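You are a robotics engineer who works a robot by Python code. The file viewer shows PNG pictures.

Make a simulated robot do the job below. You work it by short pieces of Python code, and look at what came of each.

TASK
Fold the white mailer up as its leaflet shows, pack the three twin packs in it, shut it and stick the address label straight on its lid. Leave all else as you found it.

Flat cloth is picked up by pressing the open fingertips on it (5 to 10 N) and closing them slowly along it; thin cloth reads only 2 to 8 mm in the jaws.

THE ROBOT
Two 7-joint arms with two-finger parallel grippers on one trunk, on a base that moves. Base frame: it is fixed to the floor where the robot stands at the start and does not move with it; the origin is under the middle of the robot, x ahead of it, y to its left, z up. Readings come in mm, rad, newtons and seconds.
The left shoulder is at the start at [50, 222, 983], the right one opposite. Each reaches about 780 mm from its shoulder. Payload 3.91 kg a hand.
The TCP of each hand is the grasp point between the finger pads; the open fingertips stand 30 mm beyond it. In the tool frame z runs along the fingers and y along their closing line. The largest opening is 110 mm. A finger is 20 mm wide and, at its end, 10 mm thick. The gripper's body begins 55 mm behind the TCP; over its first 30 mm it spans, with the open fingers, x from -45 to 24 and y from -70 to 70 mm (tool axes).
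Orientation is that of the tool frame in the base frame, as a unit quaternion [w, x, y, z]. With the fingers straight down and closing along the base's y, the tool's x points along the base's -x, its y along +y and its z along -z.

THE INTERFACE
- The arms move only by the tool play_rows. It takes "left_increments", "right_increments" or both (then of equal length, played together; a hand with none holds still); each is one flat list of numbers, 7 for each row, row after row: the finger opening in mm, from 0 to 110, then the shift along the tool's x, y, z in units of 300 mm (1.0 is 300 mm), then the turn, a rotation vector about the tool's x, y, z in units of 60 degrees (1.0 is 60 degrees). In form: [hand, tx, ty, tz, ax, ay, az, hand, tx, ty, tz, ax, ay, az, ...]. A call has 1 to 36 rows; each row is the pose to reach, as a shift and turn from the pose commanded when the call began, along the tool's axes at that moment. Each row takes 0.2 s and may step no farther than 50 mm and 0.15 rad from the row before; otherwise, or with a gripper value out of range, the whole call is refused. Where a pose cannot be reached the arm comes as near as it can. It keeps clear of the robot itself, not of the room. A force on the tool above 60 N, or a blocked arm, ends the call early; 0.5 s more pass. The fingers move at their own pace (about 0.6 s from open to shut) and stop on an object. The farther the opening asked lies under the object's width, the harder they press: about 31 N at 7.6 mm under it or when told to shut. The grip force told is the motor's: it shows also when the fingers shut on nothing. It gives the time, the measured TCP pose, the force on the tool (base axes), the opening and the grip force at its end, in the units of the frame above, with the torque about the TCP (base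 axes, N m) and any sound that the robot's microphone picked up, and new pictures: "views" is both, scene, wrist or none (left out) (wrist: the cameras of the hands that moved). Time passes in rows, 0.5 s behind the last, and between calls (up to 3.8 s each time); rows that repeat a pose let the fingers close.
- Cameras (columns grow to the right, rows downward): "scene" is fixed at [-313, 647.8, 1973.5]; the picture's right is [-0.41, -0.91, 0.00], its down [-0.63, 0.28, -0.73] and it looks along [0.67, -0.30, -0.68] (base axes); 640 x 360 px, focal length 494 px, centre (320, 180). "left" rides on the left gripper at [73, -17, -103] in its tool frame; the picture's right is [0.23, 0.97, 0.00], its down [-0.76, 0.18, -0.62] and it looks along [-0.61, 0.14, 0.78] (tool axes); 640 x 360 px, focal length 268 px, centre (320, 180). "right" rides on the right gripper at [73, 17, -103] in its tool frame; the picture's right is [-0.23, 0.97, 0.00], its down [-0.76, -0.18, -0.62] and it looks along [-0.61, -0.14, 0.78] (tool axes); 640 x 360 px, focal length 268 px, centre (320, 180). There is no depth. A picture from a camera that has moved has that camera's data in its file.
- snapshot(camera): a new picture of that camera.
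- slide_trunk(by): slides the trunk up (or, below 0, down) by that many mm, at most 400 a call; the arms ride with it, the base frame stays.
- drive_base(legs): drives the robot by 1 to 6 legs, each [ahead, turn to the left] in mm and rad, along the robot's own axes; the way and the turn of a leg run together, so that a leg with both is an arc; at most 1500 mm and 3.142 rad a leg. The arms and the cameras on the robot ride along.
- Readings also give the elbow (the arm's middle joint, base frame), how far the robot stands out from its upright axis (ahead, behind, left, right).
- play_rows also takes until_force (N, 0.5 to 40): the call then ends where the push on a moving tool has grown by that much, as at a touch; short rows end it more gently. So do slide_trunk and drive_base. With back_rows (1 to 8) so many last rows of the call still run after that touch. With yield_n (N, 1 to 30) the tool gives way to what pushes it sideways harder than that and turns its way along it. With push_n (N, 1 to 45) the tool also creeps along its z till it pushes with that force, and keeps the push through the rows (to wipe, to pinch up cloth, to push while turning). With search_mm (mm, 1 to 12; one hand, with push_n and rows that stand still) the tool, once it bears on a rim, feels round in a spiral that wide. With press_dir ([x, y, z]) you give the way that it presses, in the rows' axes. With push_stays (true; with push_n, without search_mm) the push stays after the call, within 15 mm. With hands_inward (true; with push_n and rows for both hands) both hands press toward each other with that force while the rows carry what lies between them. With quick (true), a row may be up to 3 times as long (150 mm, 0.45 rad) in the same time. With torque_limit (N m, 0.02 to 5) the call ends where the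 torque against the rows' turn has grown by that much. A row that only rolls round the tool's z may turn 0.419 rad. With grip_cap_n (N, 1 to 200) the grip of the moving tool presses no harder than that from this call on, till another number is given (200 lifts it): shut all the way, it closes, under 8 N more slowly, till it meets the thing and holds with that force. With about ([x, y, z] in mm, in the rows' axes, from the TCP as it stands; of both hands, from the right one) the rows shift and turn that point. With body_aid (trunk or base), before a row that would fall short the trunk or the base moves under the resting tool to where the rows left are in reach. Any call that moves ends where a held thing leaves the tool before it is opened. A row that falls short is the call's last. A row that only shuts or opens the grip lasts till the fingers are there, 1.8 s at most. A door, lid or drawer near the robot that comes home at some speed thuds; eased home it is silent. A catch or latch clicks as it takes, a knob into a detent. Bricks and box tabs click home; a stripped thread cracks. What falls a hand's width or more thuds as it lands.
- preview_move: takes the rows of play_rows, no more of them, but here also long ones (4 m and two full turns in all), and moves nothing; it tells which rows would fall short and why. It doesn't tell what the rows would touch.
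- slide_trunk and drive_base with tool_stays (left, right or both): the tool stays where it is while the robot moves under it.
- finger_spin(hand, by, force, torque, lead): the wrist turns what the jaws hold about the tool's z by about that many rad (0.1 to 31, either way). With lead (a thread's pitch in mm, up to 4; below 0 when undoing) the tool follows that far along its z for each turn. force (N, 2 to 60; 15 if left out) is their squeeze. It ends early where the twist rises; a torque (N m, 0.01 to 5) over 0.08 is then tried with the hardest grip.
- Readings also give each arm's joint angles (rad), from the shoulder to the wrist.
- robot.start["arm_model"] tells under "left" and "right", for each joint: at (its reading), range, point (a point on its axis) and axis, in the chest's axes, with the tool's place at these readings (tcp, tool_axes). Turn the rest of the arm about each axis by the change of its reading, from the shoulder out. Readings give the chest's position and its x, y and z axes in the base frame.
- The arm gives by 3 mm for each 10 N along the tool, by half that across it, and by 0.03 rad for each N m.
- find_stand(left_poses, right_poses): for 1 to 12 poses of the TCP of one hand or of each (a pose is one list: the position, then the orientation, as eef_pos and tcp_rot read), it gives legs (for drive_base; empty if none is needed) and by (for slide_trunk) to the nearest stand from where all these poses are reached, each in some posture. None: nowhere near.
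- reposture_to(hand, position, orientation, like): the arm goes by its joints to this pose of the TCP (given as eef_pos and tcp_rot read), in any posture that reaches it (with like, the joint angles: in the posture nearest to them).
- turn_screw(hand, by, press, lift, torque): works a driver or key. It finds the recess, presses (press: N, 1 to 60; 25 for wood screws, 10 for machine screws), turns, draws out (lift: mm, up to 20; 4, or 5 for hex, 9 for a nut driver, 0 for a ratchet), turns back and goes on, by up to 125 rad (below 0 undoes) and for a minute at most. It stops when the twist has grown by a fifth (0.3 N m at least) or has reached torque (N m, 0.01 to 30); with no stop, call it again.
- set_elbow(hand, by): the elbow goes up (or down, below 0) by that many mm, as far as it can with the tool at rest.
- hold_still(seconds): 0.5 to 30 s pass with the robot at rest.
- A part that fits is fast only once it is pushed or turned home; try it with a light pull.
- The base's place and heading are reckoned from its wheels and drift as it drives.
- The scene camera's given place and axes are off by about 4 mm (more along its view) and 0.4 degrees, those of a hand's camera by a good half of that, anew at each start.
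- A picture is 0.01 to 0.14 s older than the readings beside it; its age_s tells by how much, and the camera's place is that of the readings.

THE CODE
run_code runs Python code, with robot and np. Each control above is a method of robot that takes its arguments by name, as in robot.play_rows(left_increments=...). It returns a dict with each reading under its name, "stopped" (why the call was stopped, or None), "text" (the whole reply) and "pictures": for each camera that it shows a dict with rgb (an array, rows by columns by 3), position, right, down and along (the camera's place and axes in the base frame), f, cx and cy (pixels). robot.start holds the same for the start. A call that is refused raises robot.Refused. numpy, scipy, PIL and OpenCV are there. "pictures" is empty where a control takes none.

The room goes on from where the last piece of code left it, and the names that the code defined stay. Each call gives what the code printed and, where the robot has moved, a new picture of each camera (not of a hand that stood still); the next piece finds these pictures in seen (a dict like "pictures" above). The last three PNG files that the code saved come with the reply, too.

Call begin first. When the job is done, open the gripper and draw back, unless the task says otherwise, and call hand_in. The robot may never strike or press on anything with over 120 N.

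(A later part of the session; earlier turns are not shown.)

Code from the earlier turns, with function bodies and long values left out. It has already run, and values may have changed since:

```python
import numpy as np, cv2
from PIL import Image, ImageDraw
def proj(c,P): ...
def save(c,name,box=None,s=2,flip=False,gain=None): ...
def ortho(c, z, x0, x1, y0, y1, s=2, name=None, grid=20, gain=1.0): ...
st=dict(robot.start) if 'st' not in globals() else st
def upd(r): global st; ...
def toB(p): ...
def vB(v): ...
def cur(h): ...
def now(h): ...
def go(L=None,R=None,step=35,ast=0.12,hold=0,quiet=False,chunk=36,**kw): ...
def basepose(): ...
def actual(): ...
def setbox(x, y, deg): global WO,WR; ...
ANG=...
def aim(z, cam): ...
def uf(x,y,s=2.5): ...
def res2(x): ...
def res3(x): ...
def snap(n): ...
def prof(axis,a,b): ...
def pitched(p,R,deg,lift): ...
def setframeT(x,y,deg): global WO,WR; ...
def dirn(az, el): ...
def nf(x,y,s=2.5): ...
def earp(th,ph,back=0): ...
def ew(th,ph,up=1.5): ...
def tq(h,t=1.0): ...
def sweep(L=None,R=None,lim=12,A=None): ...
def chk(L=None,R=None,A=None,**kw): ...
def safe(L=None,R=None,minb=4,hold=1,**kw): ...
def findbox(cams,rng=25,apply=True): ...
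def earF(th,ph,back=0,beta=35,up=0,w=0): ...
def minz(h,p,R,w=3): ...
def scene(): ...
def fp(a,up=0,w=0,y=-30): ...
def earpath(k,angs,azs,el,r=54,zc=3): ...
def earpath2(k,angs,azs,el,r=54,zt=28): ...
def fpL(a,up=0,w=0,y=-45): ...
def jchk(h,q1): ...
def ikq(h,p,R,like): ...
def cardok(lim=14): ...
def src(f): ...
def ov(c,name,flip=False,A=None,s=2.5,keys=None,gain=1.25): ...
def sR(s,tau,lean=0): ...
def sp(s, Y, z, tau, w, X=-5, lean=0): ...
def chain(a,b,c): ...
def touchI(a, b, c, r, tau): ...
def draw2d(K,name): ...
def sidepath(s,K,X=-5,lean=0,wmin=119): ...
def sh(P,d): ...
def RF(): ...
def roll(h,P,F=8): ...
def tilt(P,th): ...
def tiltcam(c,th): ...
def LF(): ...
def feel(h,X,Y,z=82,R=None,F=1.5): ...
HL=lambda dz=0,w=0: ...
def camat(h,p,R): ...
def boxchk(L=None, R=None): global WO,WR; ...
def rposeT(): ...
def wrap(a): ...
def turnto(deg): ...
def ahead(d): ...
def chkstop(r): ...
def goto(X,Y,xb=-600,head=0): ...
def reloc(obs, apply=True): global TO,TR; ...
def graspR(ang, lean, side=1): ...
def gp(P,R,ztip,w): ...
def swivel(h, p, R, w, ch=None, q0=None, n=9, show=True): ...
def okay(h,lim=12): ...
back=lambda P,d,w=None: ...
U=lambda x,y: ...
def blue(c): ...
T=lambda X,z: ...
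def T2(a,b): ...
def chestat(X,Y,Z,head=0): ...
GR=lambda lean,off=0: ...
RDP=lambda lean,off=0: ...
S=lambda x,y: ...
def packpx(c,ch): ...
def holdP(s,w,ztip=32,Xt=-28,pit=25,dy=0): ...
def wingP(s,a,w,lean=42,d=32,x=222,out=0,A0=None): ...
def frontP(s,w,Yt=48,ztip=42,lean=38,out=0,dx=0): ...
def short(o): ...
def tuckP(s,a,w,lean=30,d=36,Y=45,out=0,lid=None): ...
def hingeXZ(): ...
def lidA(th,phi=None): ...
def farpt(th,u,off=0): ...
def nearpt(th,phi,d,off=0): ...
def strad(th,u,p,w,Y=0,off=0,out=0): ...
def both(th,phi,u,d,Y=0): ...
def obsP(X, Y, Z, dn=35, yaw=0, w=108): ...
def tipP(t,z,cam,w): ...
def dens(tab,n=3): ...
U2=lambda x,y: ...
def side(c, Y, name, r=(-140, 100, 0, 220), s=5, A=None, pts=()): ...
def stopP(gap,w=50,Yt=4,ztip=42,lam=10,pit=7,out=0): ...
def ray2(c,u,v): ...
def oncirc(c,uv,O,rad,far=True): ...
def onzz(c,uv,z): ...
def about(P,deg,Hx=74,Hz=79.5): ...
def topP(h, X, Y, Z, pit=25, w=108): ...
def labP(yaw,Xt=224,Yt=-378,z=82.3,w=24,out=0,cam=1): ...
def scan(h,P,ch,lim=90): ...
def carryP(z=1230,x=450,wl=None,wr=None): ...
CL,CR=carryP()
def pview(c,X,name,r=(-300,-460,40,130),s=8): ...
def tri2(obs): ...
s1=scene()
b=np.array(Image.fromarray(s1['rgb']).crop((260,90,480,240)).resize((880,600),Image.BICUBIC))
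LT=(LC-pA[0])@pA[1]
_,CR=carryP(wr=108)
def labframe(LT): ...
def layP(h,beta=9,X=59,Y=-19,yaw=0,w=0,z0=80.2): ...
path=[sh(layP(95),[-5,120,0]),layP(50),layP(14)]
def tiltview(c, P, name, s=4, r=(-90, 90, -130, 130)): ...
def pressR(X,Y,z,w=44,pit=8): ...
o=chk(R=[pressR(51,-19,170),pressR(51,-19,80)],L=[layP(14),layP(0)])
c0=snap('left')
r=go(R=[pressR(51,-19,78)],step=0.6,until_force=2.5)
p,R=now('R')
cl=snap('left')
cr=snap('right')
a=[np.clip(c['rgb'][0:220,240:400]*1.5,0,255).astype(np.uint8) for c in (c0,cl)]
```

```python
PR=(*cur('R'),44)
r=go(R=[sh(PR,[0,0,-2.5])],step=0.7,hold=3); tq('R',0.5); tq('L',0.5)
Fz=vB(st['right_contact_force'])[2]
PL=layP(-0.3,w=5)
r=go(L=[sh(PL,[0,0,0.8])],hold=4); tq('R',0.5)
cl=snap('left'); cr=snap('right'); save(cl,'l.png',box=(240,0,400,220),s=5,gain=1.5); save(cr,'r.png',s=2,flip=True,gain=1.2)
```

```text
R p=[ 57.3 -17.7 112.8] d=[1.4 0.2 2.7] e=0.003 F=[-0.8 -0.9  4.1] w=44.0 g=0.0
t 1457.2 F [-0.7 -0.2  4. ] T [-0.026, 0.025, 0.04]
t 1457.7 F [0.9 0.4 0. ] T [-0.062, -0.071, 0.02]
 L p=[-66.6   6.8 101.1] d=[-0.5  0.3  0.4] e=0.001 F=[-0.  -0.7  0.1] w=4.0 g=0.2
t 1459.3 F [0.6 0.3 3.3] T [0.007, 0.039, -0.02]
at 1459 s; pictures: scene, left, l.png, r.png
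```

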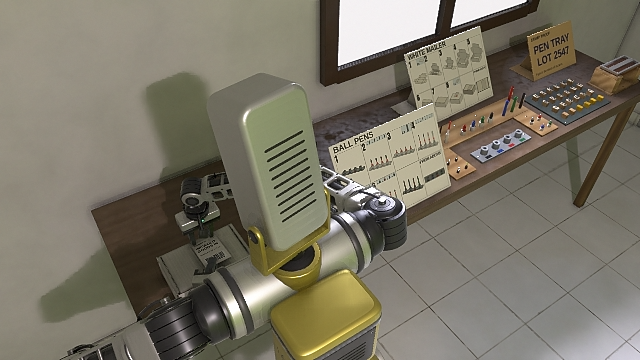

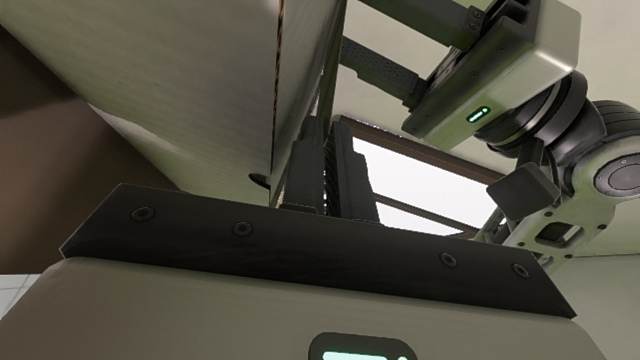

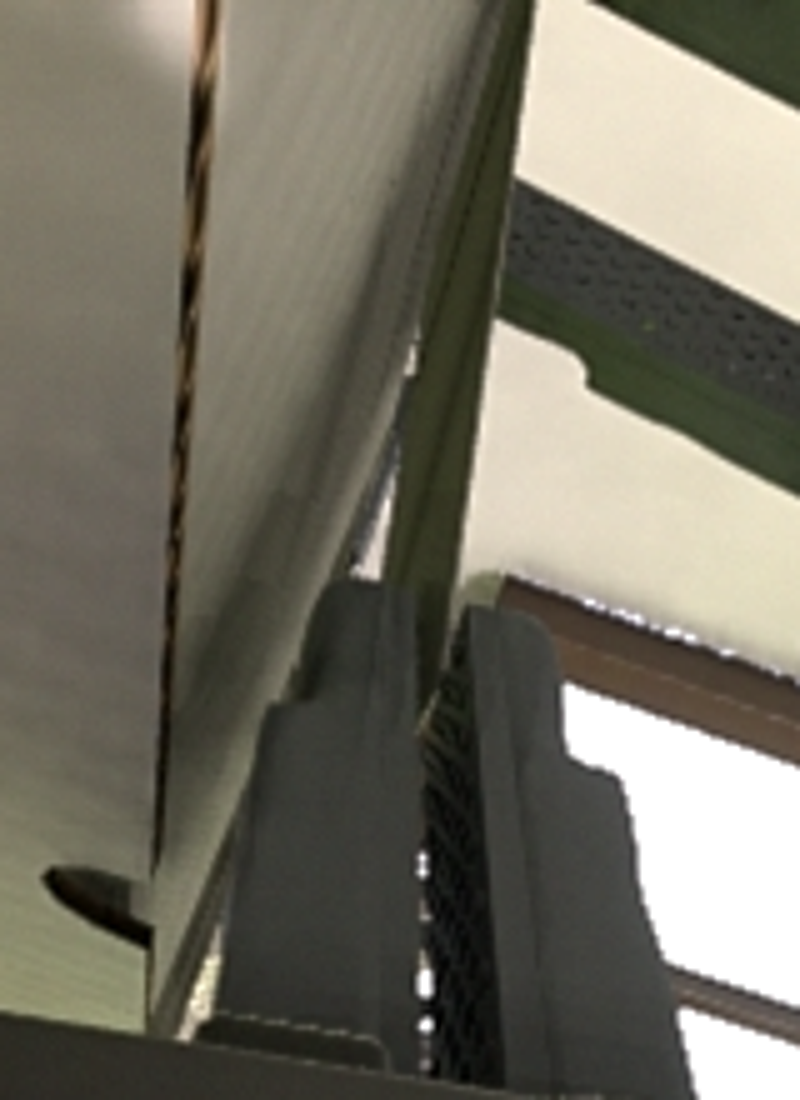

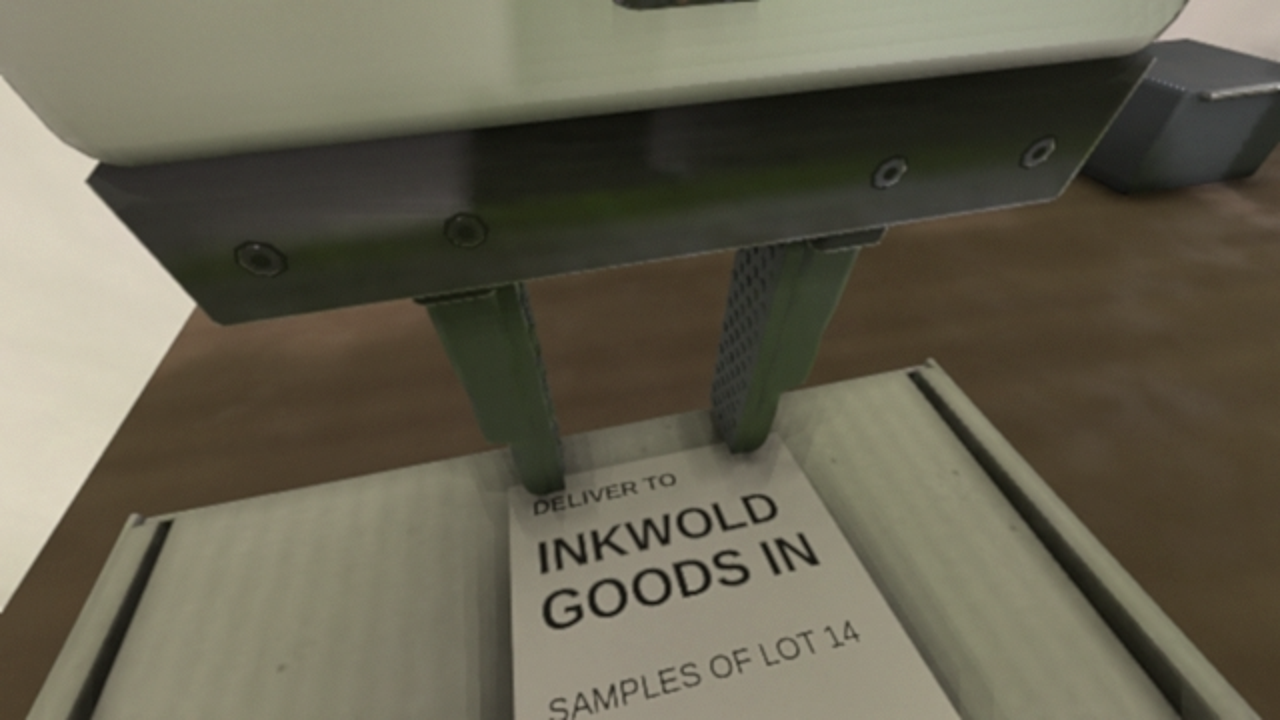

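```python
r=go(R=[sh(PR,[0,0,-3.8])],step=0.7,hold=2)
r=go(L=[sh(PL,[-14,0,2.5]),sh(PL,[-28,0,2.5]),sh(PL,[-45,0,4])],step=2,hold=3); print(r.get('heard')); tq('R',0.5)
cl=snap('left'); cr=snap('right'); save(cl,'l.png',box=(240,0,400,220),s=5,gain=1.5); save(cr,'r.png',s=2,flip=True,gain=1.2)
```

```text
R p=[ 57.3 -17.6 112.7] d=[1.5 0.3 3.9] e=0.000 F=[-0.3 -0.6  6.7] w=44.0 g=0.2
 L p=[-111.5    7.7  103.8] d=[-0.4  0.9  0.1] e=0.001 F=[-0.3 -0.   0.5] w=4.0 g=0.0
None
t 1466.0 F [0.2 0.7 5.2] T [0.115, 0.021, 0.04]
at 1466 s; pictures: scene, left, l.png, r.png
```

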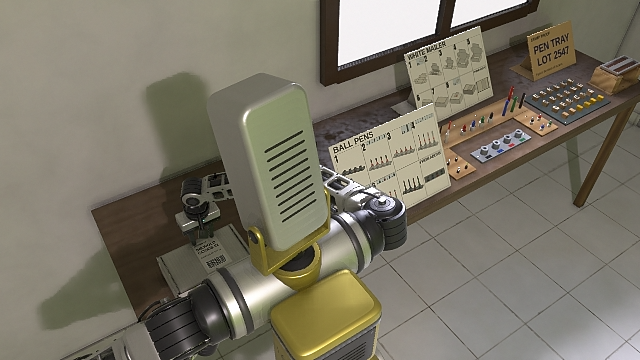

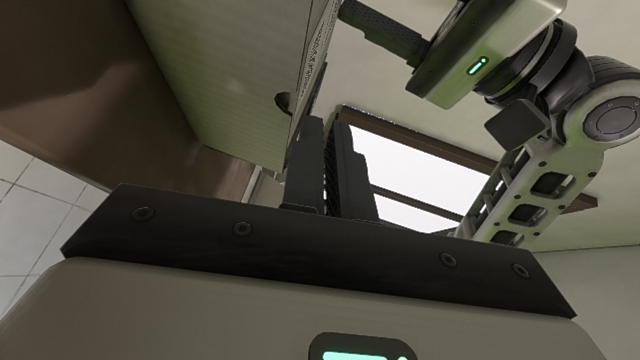

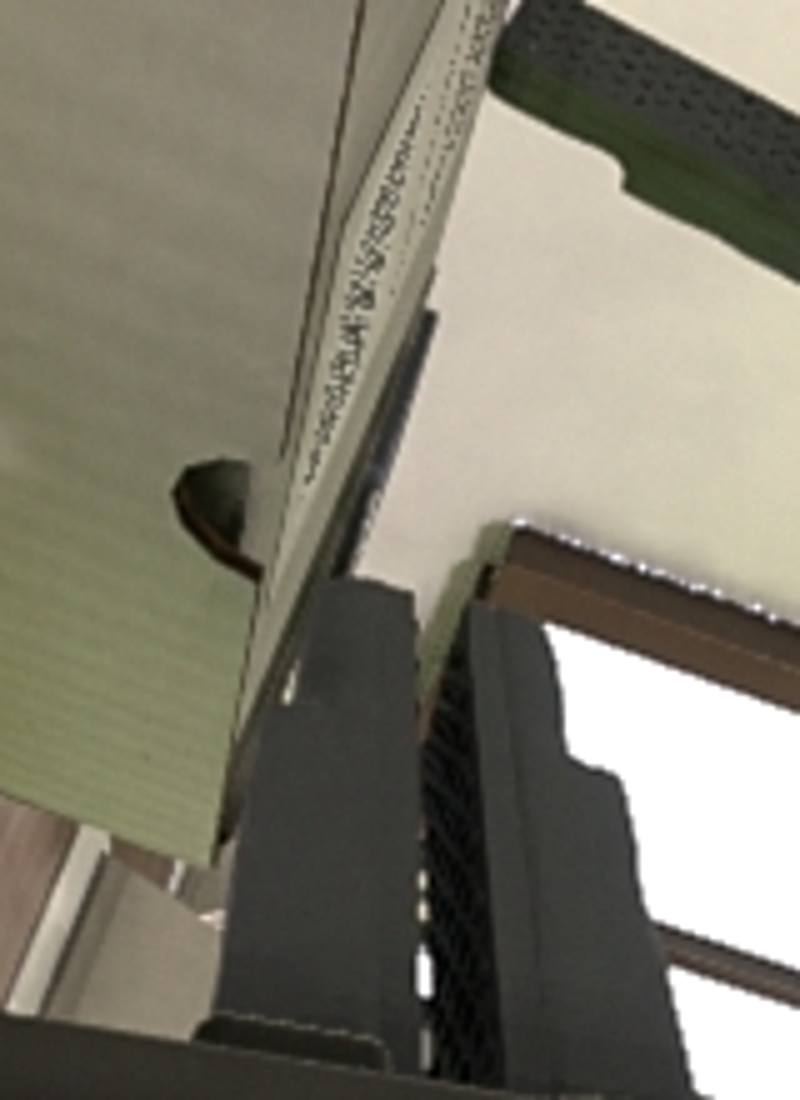

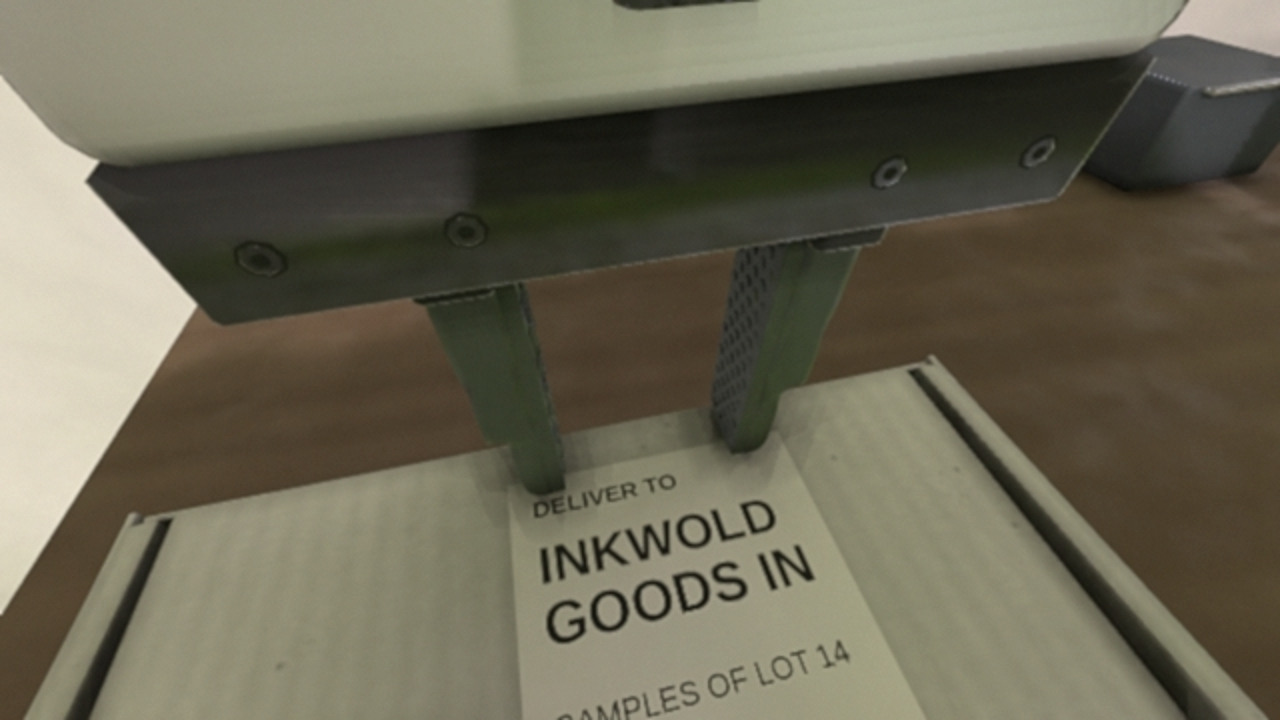

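```python
r=go(R=[sh(PR,[0,0,-5.5])],step=0.7,hold=4)
P=(*cur('L'),4); LA=sh(back(P,40,60),[10,70,50])
r=safe(L=[sh(back(P,30),[0,10,15]),LA],hold=1,step=15,minb=0)
def dab(X,Y,w,F=8):
    zs=81.3-(51-X)*0.026
    go(R=[pressR(X,Y,zs+4,w=w,pit=3)],step=8,hold=1,quiet=True)
    r=go(R=[pressR(X,Y,zs-5,w=w,pit=3)],step=0.8,until_force=2,quiet=True); p,R=now('R'); e=p+30*R[:,2]+10*R[:,0]
    P=(*cur('R'),w); go(R=[sh(P,[0,0,-F/1.8])],step=1.2,hold=5,quiet=True); f=vB(st['right_contact_force'])
    go(R=[sh(P,[0,0,6])],step=3,quiet=True); print('dab',X,Y,w,'touch',e.round(1),'F',f,r.get('heard'))
r=go(R=[sh(PR,[0,0,6])],step=3,hold=1)
for X in (36,12,-12,-36,-52): dab(X,-19,48)
cr=snap('right'); save(cr,'r.png',s=2,flip=True,gain=1.2)
```

```text
R p=[ 56.9 -18.9 111.5] d=[ 1.1 -1.   4.4] e=0.006 F=[-0.5 -1.2  8.3] w=44.0 g=0.1
5 rows {'Lmg': (0.24, 4), 'Ltable': (55.0, 0)}
  q L [0.52, 1.21, -1.66, 2.27, -1.34, -0.83, 0.61]
  box: {}
 L p=[-136.5   97.6  159.8] d=[-1.5 -0.6  0.6] e=0.004 F=[-0.1 -0.4  0.1] w=60.3 g=0.0
 R p=[ 56.5 -20.3 119.6] d=[ 0.4 -1.7  0.7] e=0.002 F=[0.2 0.5 0.8] w=44.0 g=0.0
STOP stopped in row 8 (right hand): the force on the tool changed by as much as was asked; the commanded pose now l
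 R p=[ 44.5 -18.8 110.8] d=[0. 0. 0.] e=0.000 F=[-0.4 -0.1  0.1] w=47.9 g=0.0
dab 36 -19 48 touch [ 36.2 -18.7  80.3] F [-0.7 -1.7  9.2] None
STOP stopped in row 8 (right hand): the force on the tool changed by as much as was asked; the commanded pose now l
 R p=[ 20.9 -19.  110.6] d=[0. 0. 0.] e=0.000 F=[-0.6 -0.5  1.1] w=47.9 g=0.1
dab 12 -19 48 touch [ 12.5 -19.   80.1] F [-0.9 -1.8  9.6] None
STOP stopped in row 9 (right hand): the force on the tool changed by as much as was asked; the commanded pose now l
 R p=[ -3.  -20.1 109.5] d=[0. 0. 0.] e=0.000 F=[ 0.8 -0.5 -0.1] w=47.9 g=0.0
dab -12 -19 48 touch [-11.3 -20.1  79. ] F [-1.7 -3.  10.4] None
STOP stopped in row 9 (right hand): the force on the tool changed by as much as was asked; the commanded pose now l
 R p=[-27.9 -18.  108.3] d=[0. 0. 0.] e=0.000 F=[-0.2 -0.7  1. ] w=47.9 g=0.1
dab -36 -19 48 touch [-36.5 -17.8  77.9] F [-0.2 -3.2 10.2] None
STOP stopped in row 9 (right hand): the force on the tool changed by as much as was asked; the commanded pose now l
 R p=[-44.5 -19.8 108.1] d=[0. 0. 0.] e=0.000 F=[0.1 0.3 1. ] w=47.8 g=0.1
dab -52 -19 48 touch [-52.9 -19.9  77.6] F [-1.1 -2.5  8.8] None
at 1502 s; pictures: scene, right, left, r.png
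```

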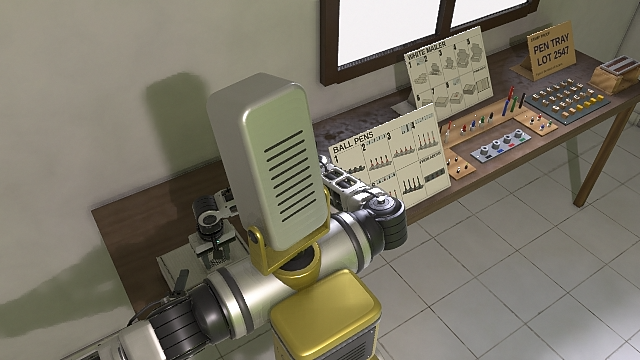

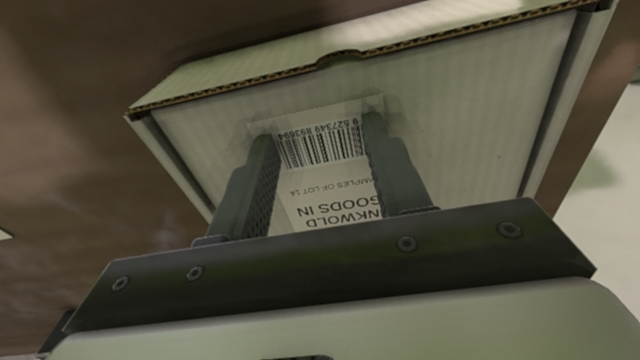

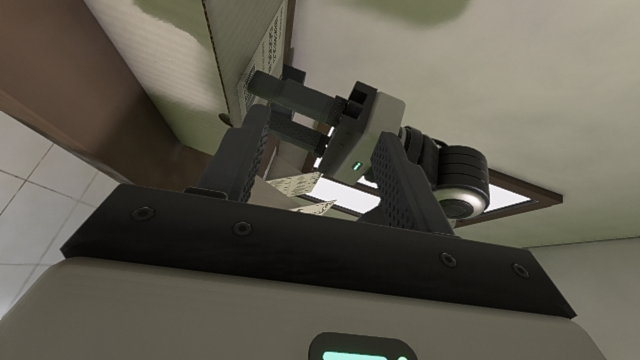

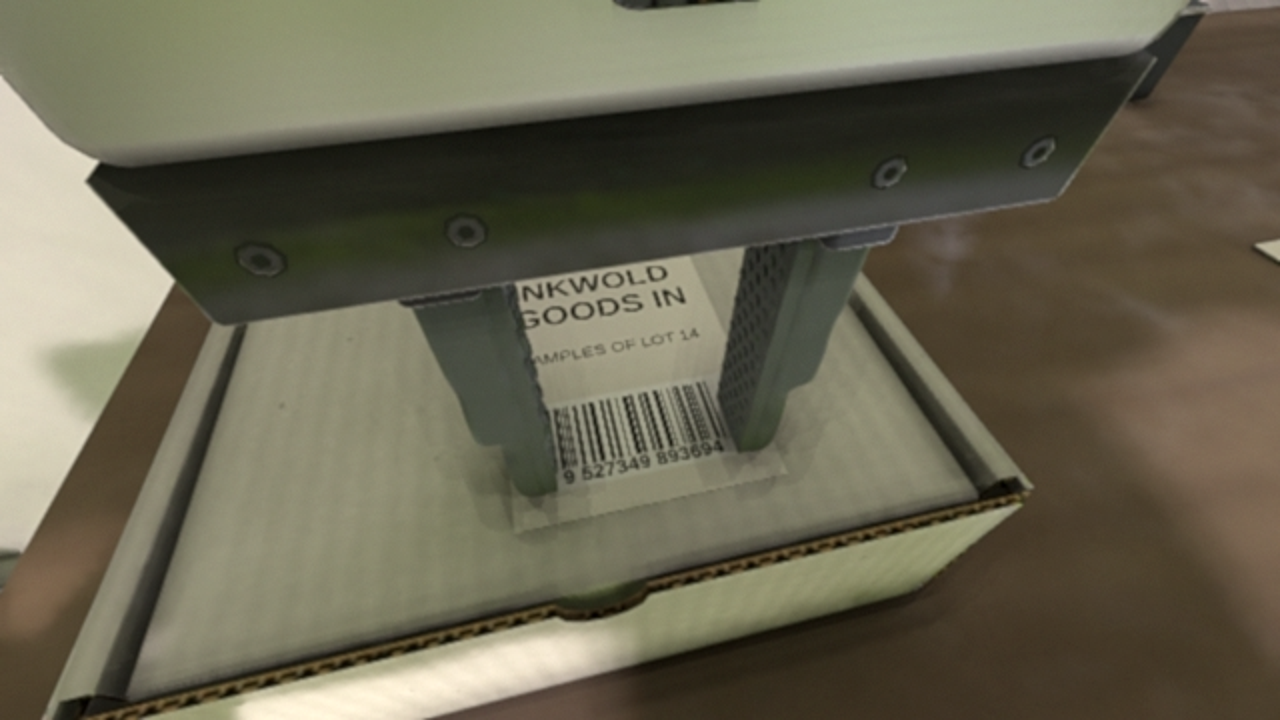

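```python
r=safe(L=[sh(LA,[10,60,10])],hold=1,step=20,minb=0)
import contextlib,io
for X in (-52,-28,-6,16,37):
    buf=io.StringIO()
    with contextlib.redirect_stdout(buf): dab(X,-19,10)
    print(buf.getvalue().strip().split('\n')[-1])
TP=topP('R',-120,-25,360,pit=0)
r=safe(R=[sh((*cur('R'),108),[-20,0,70]),TP],hold=3,minb=0)
cT0=snap('right'); ortho(cT0,79.5,-90,90,-130,130,s=5,name='o.png',grid=20,gain=1.2)
```

```text
2 rows {'Lmg': (0.24, 0)}
  q L [0.6, 1.4, -1.69, 2.24, -1.53, -0.76, 0.91]
  box: {}
 L p=[-124.5  156.   168.6] d=[-0.1 -1.7 -0.3] e=0.004 F=[-0.2  0.1  0.5] w=60.3 g=0.0
dab -52 -19 10 touch [-50.5 -19.4  78.3] F [ 0.4 -2.7  7.9] None
dab -28 -19 10 touch [-27.7 -18.3  79.3] F [-0.8 -1.5  9.1] None
dab -6 -19 10 touch [ -5.6 -19.   80.1] F [ 1.4 -1.4  9.2] None
dab 16 -19 10 touch [ 16.1 -18.4  79.9] F [-0.3 -0.7  7.4] None
dab 37 -19 10 touch [ 37.  -20.4  80.2] F [-0.2  0.   6.1] None
6 rows {'Rmg': (0.36, 5)}
  q R [1.52, 0.22, -1.48, 1.61, 1.52, -1.65, 1.37]
  box: {}
 R p=[-48.2 -42.9 255.6] d=[-0.9 -0.7 -1. ] e=0.006 F=[-0.1  0.5  0.4] w=108.3 g=0.1
at 1536 s; pictures: scene, right, left, o.png
```

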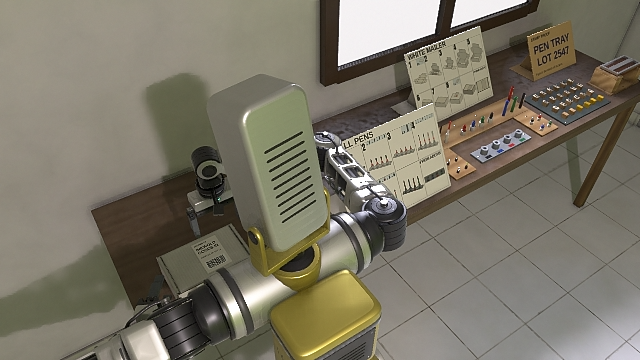

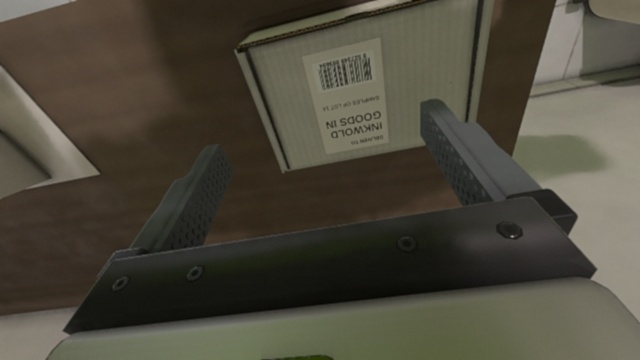

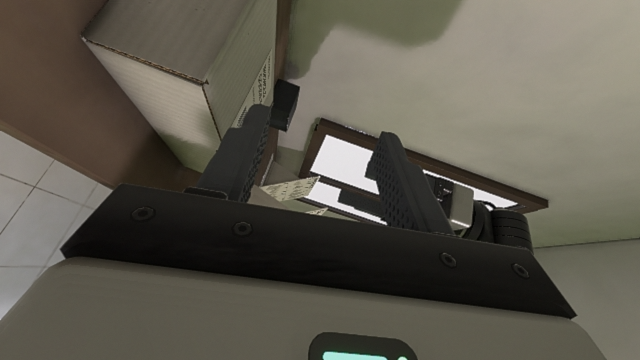

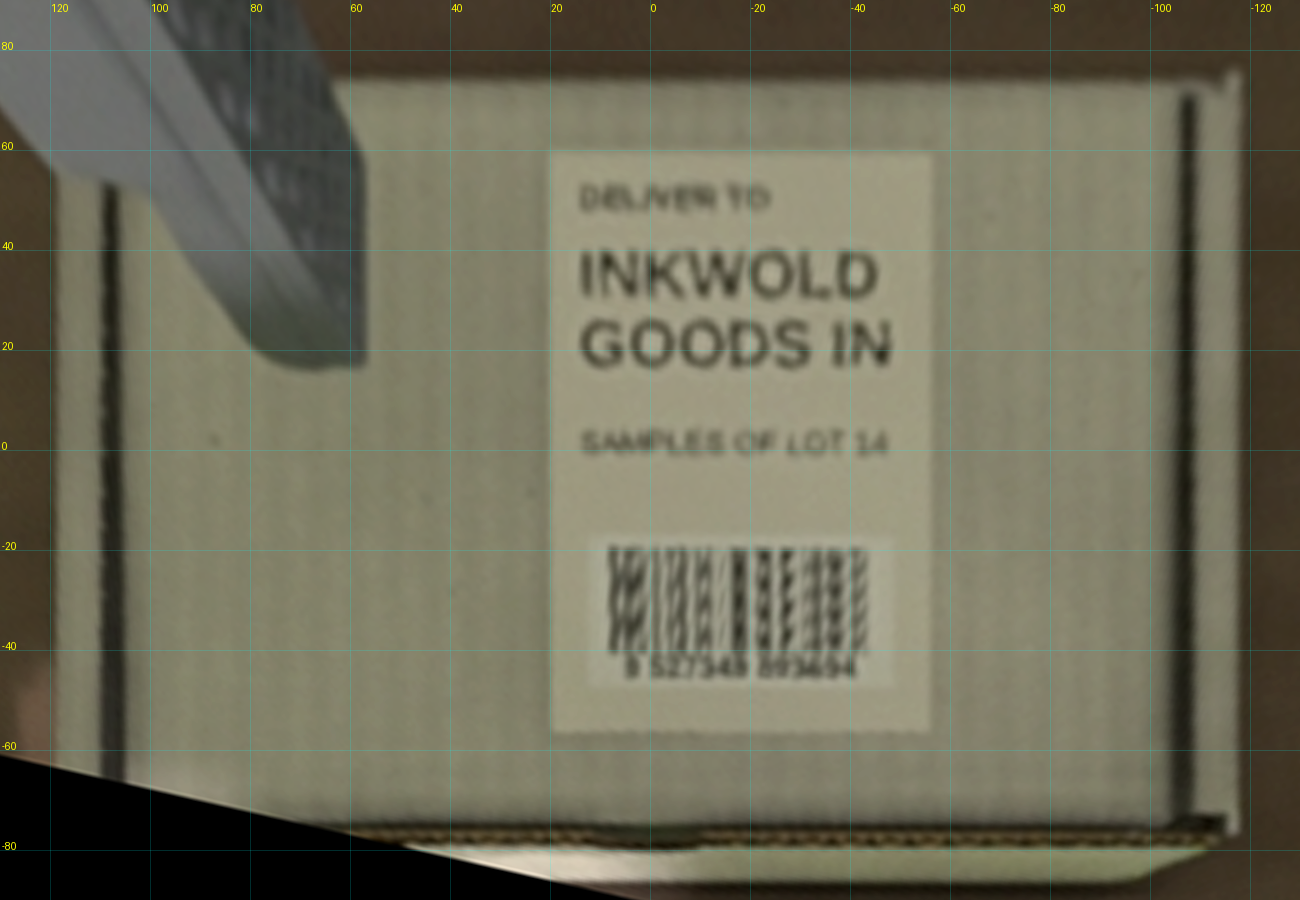

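```python
go(R=[pressR(-10,-19,130,w=26,pit=3),pressR(-10,-19,84,w=26,pit=3)],step=20,hold=1,quiet=True)
r=go(R=[pressR(-10,-19,75,w=26,pit=3)],step=0.8,until_force=2,quiet=True)
P=(*cur('R'),26); go(R=[sh(P,[0,0,-1.8])],step=1,hold=2,quiet=True); tq('R',0.5)
r=go(R=[sh(P,[8,0,-1.6])],step=1,hold=1); tq('R',0.5)
go(R=[sh(P,[8,0,8])],step=3,quiet=True)
r=go(R=[sh((*cur('R'),108),[-20,0,70]),TP],hold=3)
cT1=snap('right'); ortho(cT1,79.5,-90,90,-130,130,s=5,name='o.png',grid=20,gain=1.2)
```

```text
STOP stopped in row 10 (right hand): the force on the tool changed by as much as was asked; the commanded pose now 
 R p=[ -1.5 -19.  109.4] d=[0. 0. 0.] e=0.000 F=[ 0.4 -0.4 -0.6] w=26.3 g=0.2
t 1542.2 F [0.4 0.3 3.4] T [0.038, 0.044, -0.01]
 R p=[  5.1 -19.3 109.8] d=[-1.5 -0.3  2. ] e=0.004 F=[-2.3 -0.8  5.5] w=26.3 g=0.0
t 1544.8 F [-2.4 -0.   5.5] T [0.067, 0.1, 0.01]
 R p=[-46.8 -41.5 259.5] d=[0.2 0.4 1.7] e=0.003 F=[ 0.9  0.8 -0.9] w=107.9 g=0.0
at 1548 s; pictures: scene, o.png
```

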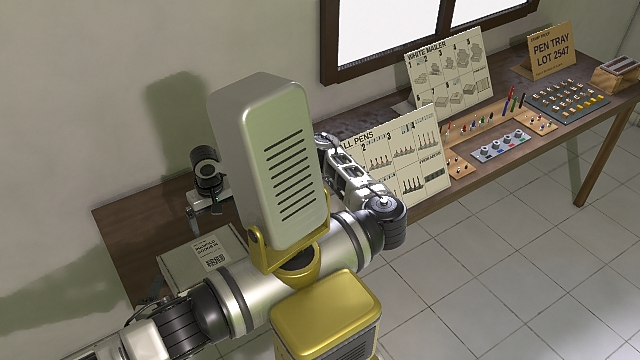

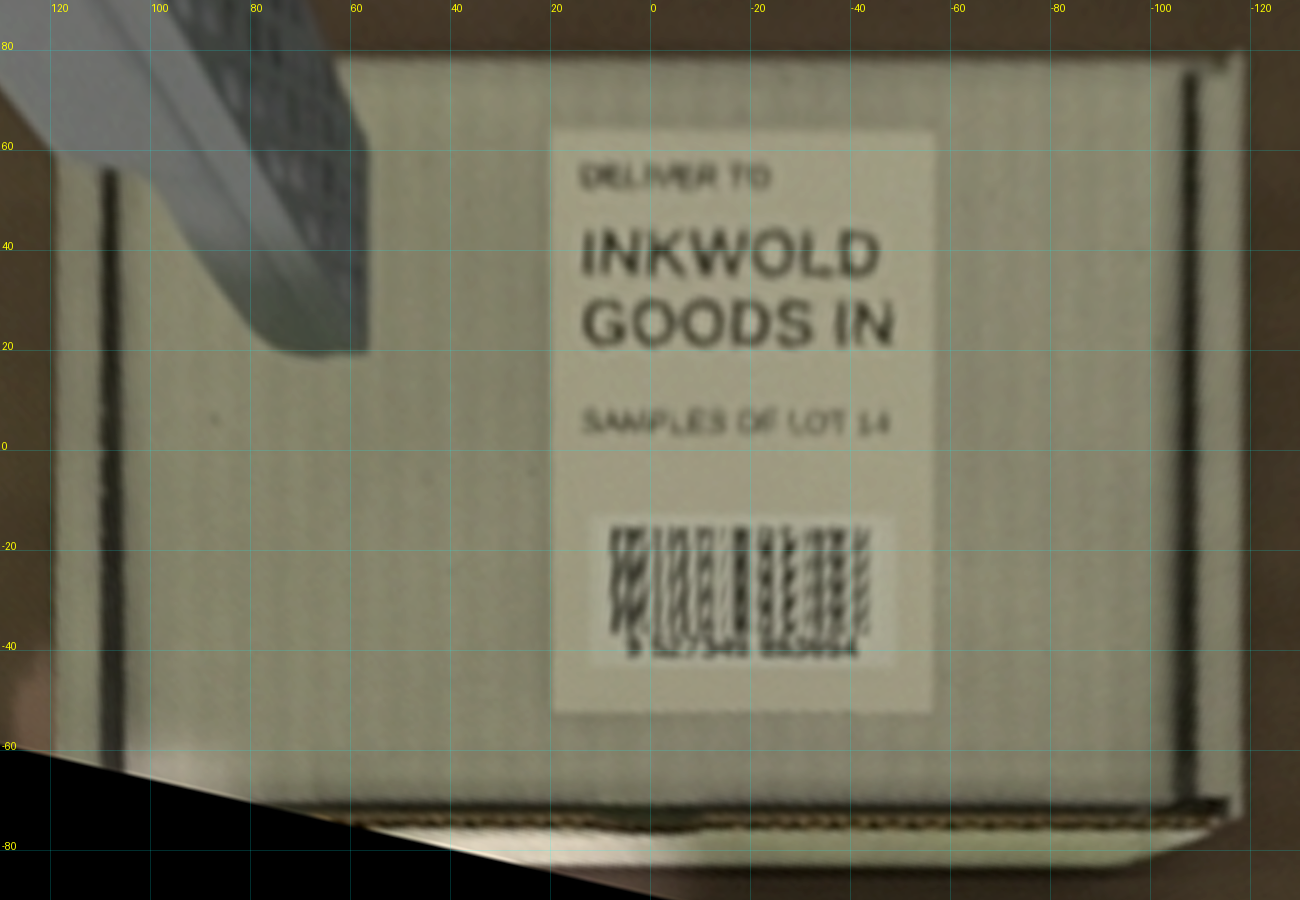

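```python
setbox(4.2,-0.3,0)
go(R=[pressR(-50,-18,140,w=27,pit=3)],step=20,quiet=True)
for X in (-53,-30,-8,15,38):
    buf=io.StringIO()
    with contextlib.redirect_stdout(buf): dab(X,-18,27,F=10.5)
    print(buf.getvalue().strip().split('\n')[-1])
# edge test: left finger's pad 5 mm beside the label's left edge
Yc=25-54
go(R=[sh((*cur('R'),108),[0,0,6]),pressR(-8,Yc,88,w=108,pit=1.5)],step=10,hold=3,quiet=True)
r=go(R=[pressR(-8,Yc,74,w=108,pit=1.5)],step=0.6,until_force=2,quiet=True)
P=(*cur('R'),108); go(R=[sh(P,[0,0,-1.2])],step=0.6,hold=2,quiet=True); tq('R',0.5); p,R=now('R'); print(p+30*R[:,2])
for dy in (-3,-6,-9):
    go(R=[sh(P,[0,dy,-1.2])],step=0.8,hold=2,quiet=True); tq('R',0.5); p,R=now('R'); print(p+30*R[:,2])
go(R=[sh(P,[0,-7,-1.2]),sh(P,[0,-7,8])],step=2,quiet=True)
r=go(R=[sh((*cur('R'),108),[-20,0,70]),TP],hold=4)
cT2=snap('right'); ortho(cT2,79.5,-90,90,-130,130,s=5,name='o.png',grid=20,gain=1.2)
```

```text
box in table frame [-21.2 104.8   0. ] 1.0
dab -53 -18 27 touch [-52.4 -18.1  76.7] F [-0.9 -2.9 11.1] None
dab -30 -18 27 touch [-31.2 -18.   79.1] F [-1.9 -1.6 10.4] None
dab -8 -18 27 touch [ -7.2 -18.2  79.3] F [-0.2 -3.  11.7] None
dab 15 -18 27 touch [ 14.6 -17.3  79.5] F [-0.8 -2.  12.2] None
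dab 38 -18 27 touch [ 37.7 -17.   81. ] F [-3.8 -1.   9.3] None
STOP stopped in row 19 (right hand): the force on the tool changed by as much as was asked; the commanded pose now 
 R p=[  2.2 -27.5 109.3] d=[0. 0. 0.] e=0.000 F=[ 0.7 -0.6  0.8] w=107.7 g=0.0
t 1590.2 F [ 0.3 -1.   2.5] T [-0.044, -0.023, 0.02]
[  2.9 -27.4  79. ]
t 1591.9 F [1.1 0.4 2.8] T [-0.082, -0.007, 0.05]
[  2.9 -30.1  78.3]
t 1593.7 F [-0.8  1.3  3.4] T [-0.09, -0.056, -0.01]
[  2.  -35.   79.2]
t 1595.5 F [-0.1  1.5  3.6] T [-0.048, -0.043, 0.02]
[  1.3 -37.5  78.8]
 R p=[-48.6 -43.9 257. ] d=[-1.1 -1.3  0. ] e=0.007 F=[-0.6  0.6  0.2] w=107.4 g=0.0
at 1599 s; pictures: scene, right, o.png
```

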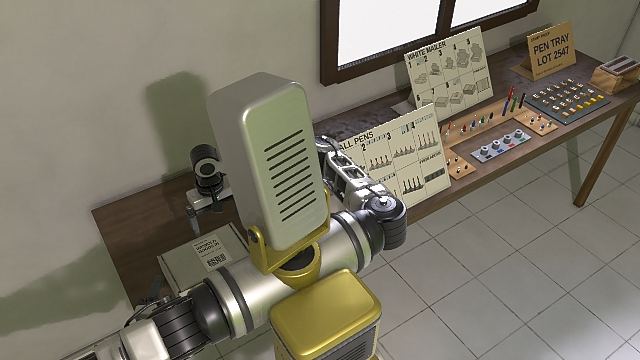

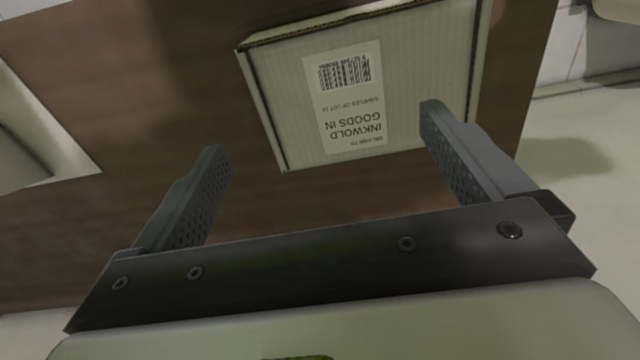

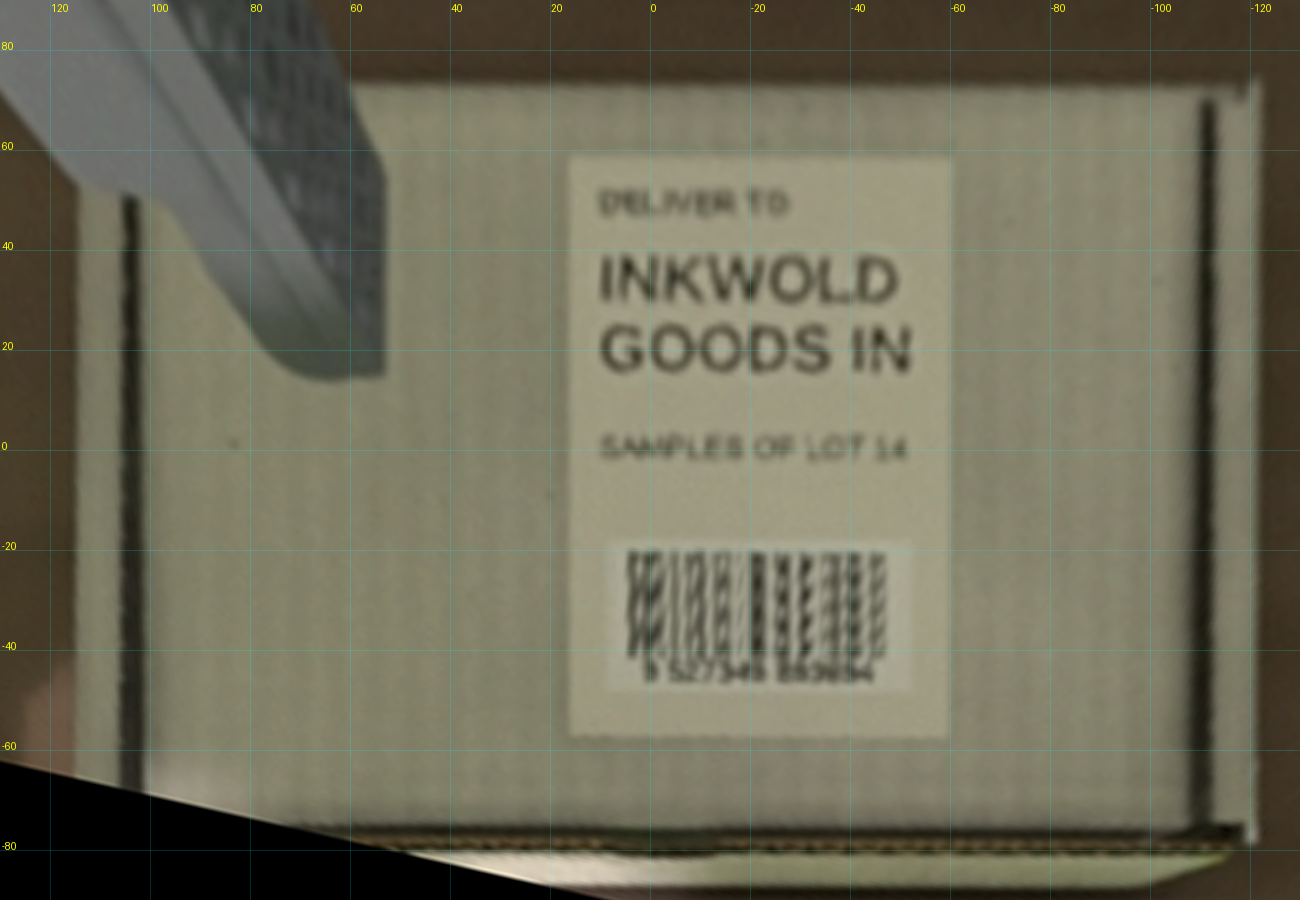

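```python
setbox(-0.7,-3.7,0)
OB=obsP(-20,335,120,dn=27)
r=safe(L=[sh(OB,[-40,10,50]),OB],hold=2)
upd(robot.hold_still(seconds=15))
cl=snap('left'); side(cl,103,'sd.png',r=(-110,110,20,140),A=ANG)
CL,CR=carryP(wl=108,wr=108)
r=safe(L=[sh(OB,[-20,30,110]),CL],R=[sh(TP,[0,-40,80]),CR],hold=1)
ahead(-170); actual(); print(rposeT())
s1=scene()
a=np.array(Image.fromarray(robot.start['pictures']['scene']['rgb']).resize((1280,720),Image.BICUBIC)); b=np.array(Image.fromarray(s1['rgb']).resize((1280,720),Image.BICUBIC))
Image.fromarray(np.vstack([a,b])).save('cmp.png')
```

```text
box in table frame [-21.8 101.1   0. ] 1.0
15 rows {'Lik': (-117.0, 12), 'Lmg': (0.03, 5)}
  q L [1.61, 1.03, -2.54, 1.73, -2.16, -0.5, 2.97]
  box: {}
Traceback (most recent call last):
  File "code264", line 4, in <module>
    r=safe(L=[sh(OB,[-40,10,50]),OB],hold=2)
RuntimeError: left hand would fall short: row 7, 8, 9, 10, 11, 12, 13, 14, 15 (row 7: joint 3, 7 at its end (1 is at the shoulder); short by 8.0 mm and 0.105 rad; another posture of the arm reaches the last pose; with body_aid the robot looks for a place from which the rows are in reach)
at 1599 s; pictures: scene
```

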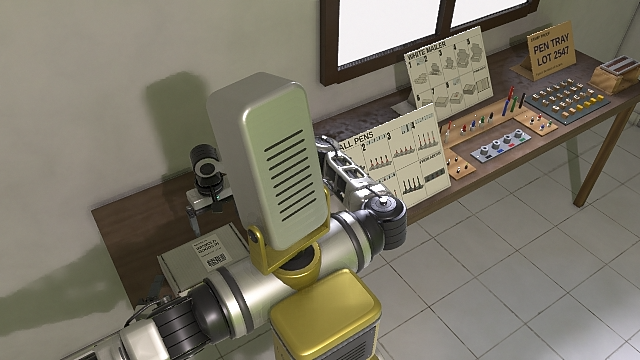

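```python
upd(robot.hold_still(seconds=15))
cl=snap('left'); cr=snap('right')
save(cl,'l.png',box=(60,0,340,200),s=4,gain=1.4); save(cr,'r.png',box=(220,0,510,190),s=4,flip=True,gain=1.2)
b_,Rb=basepose(); CLl=(toB(b_+Rb@np.array([420,220,1150.])),cur('L')[1],108)
_,CR=carryP(wr=108)
r=safe(L=[sh((*cur('L'),60),[30,20,100]),CLl],R=[sh(TP,[0,-40,80]),CR],hold=2)
ahead(-170); actual(); print(rposeT())
s1=scene()
a=np.array(Image.fromarray(robot.start['pictures']['scene']['rgb']).resize((1280,720),Image.BICUBIC)); b=np.array(Image.fromarray(s1['rgb']).resize((1280,720),Image.BICUBIC))
Image.fromarray(np.vstack([a,b])).save('cmp.png')
```

```text
11 rows {'Lmg': (0.05, 6), 'Rmg': (0.22, 3)}
  q L [0.82, 1.62, -1.04, 2.44, -0.23, -0.27, 0.21]
  q R [1.91, 1.08, -1.39, 2.19, 1.28, -1.52, 1.11]
  box: {}
 L p=[-44.  174.1 370.2] d=[ 0.8 -0.2  0.1] e=0.003 F=[-0.3 -0.   0.2] w=108.1 g=0.0
 R p=[ -19.1 -273.9  449.8] d=[ 1.   1.4 -0.1] e=0.006 F=[-0.3 -0.  -0.5] w=107.4 g=0.1
L {} [0.88, 1.62, -1.1, 2.435, -0.234, -0.267, 0.215] elbow [-606.6  567.4  445.2]
R {} [1.794, 1.051, -1.264, 2.185, 1.244, -1.58, 1.089] elbow [-448.9 -420.9  482.6]
[-659.3   46.5    0.1]
at 1619 s; pictures: scene, right, left, l.png, r.png, cmp.png
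```

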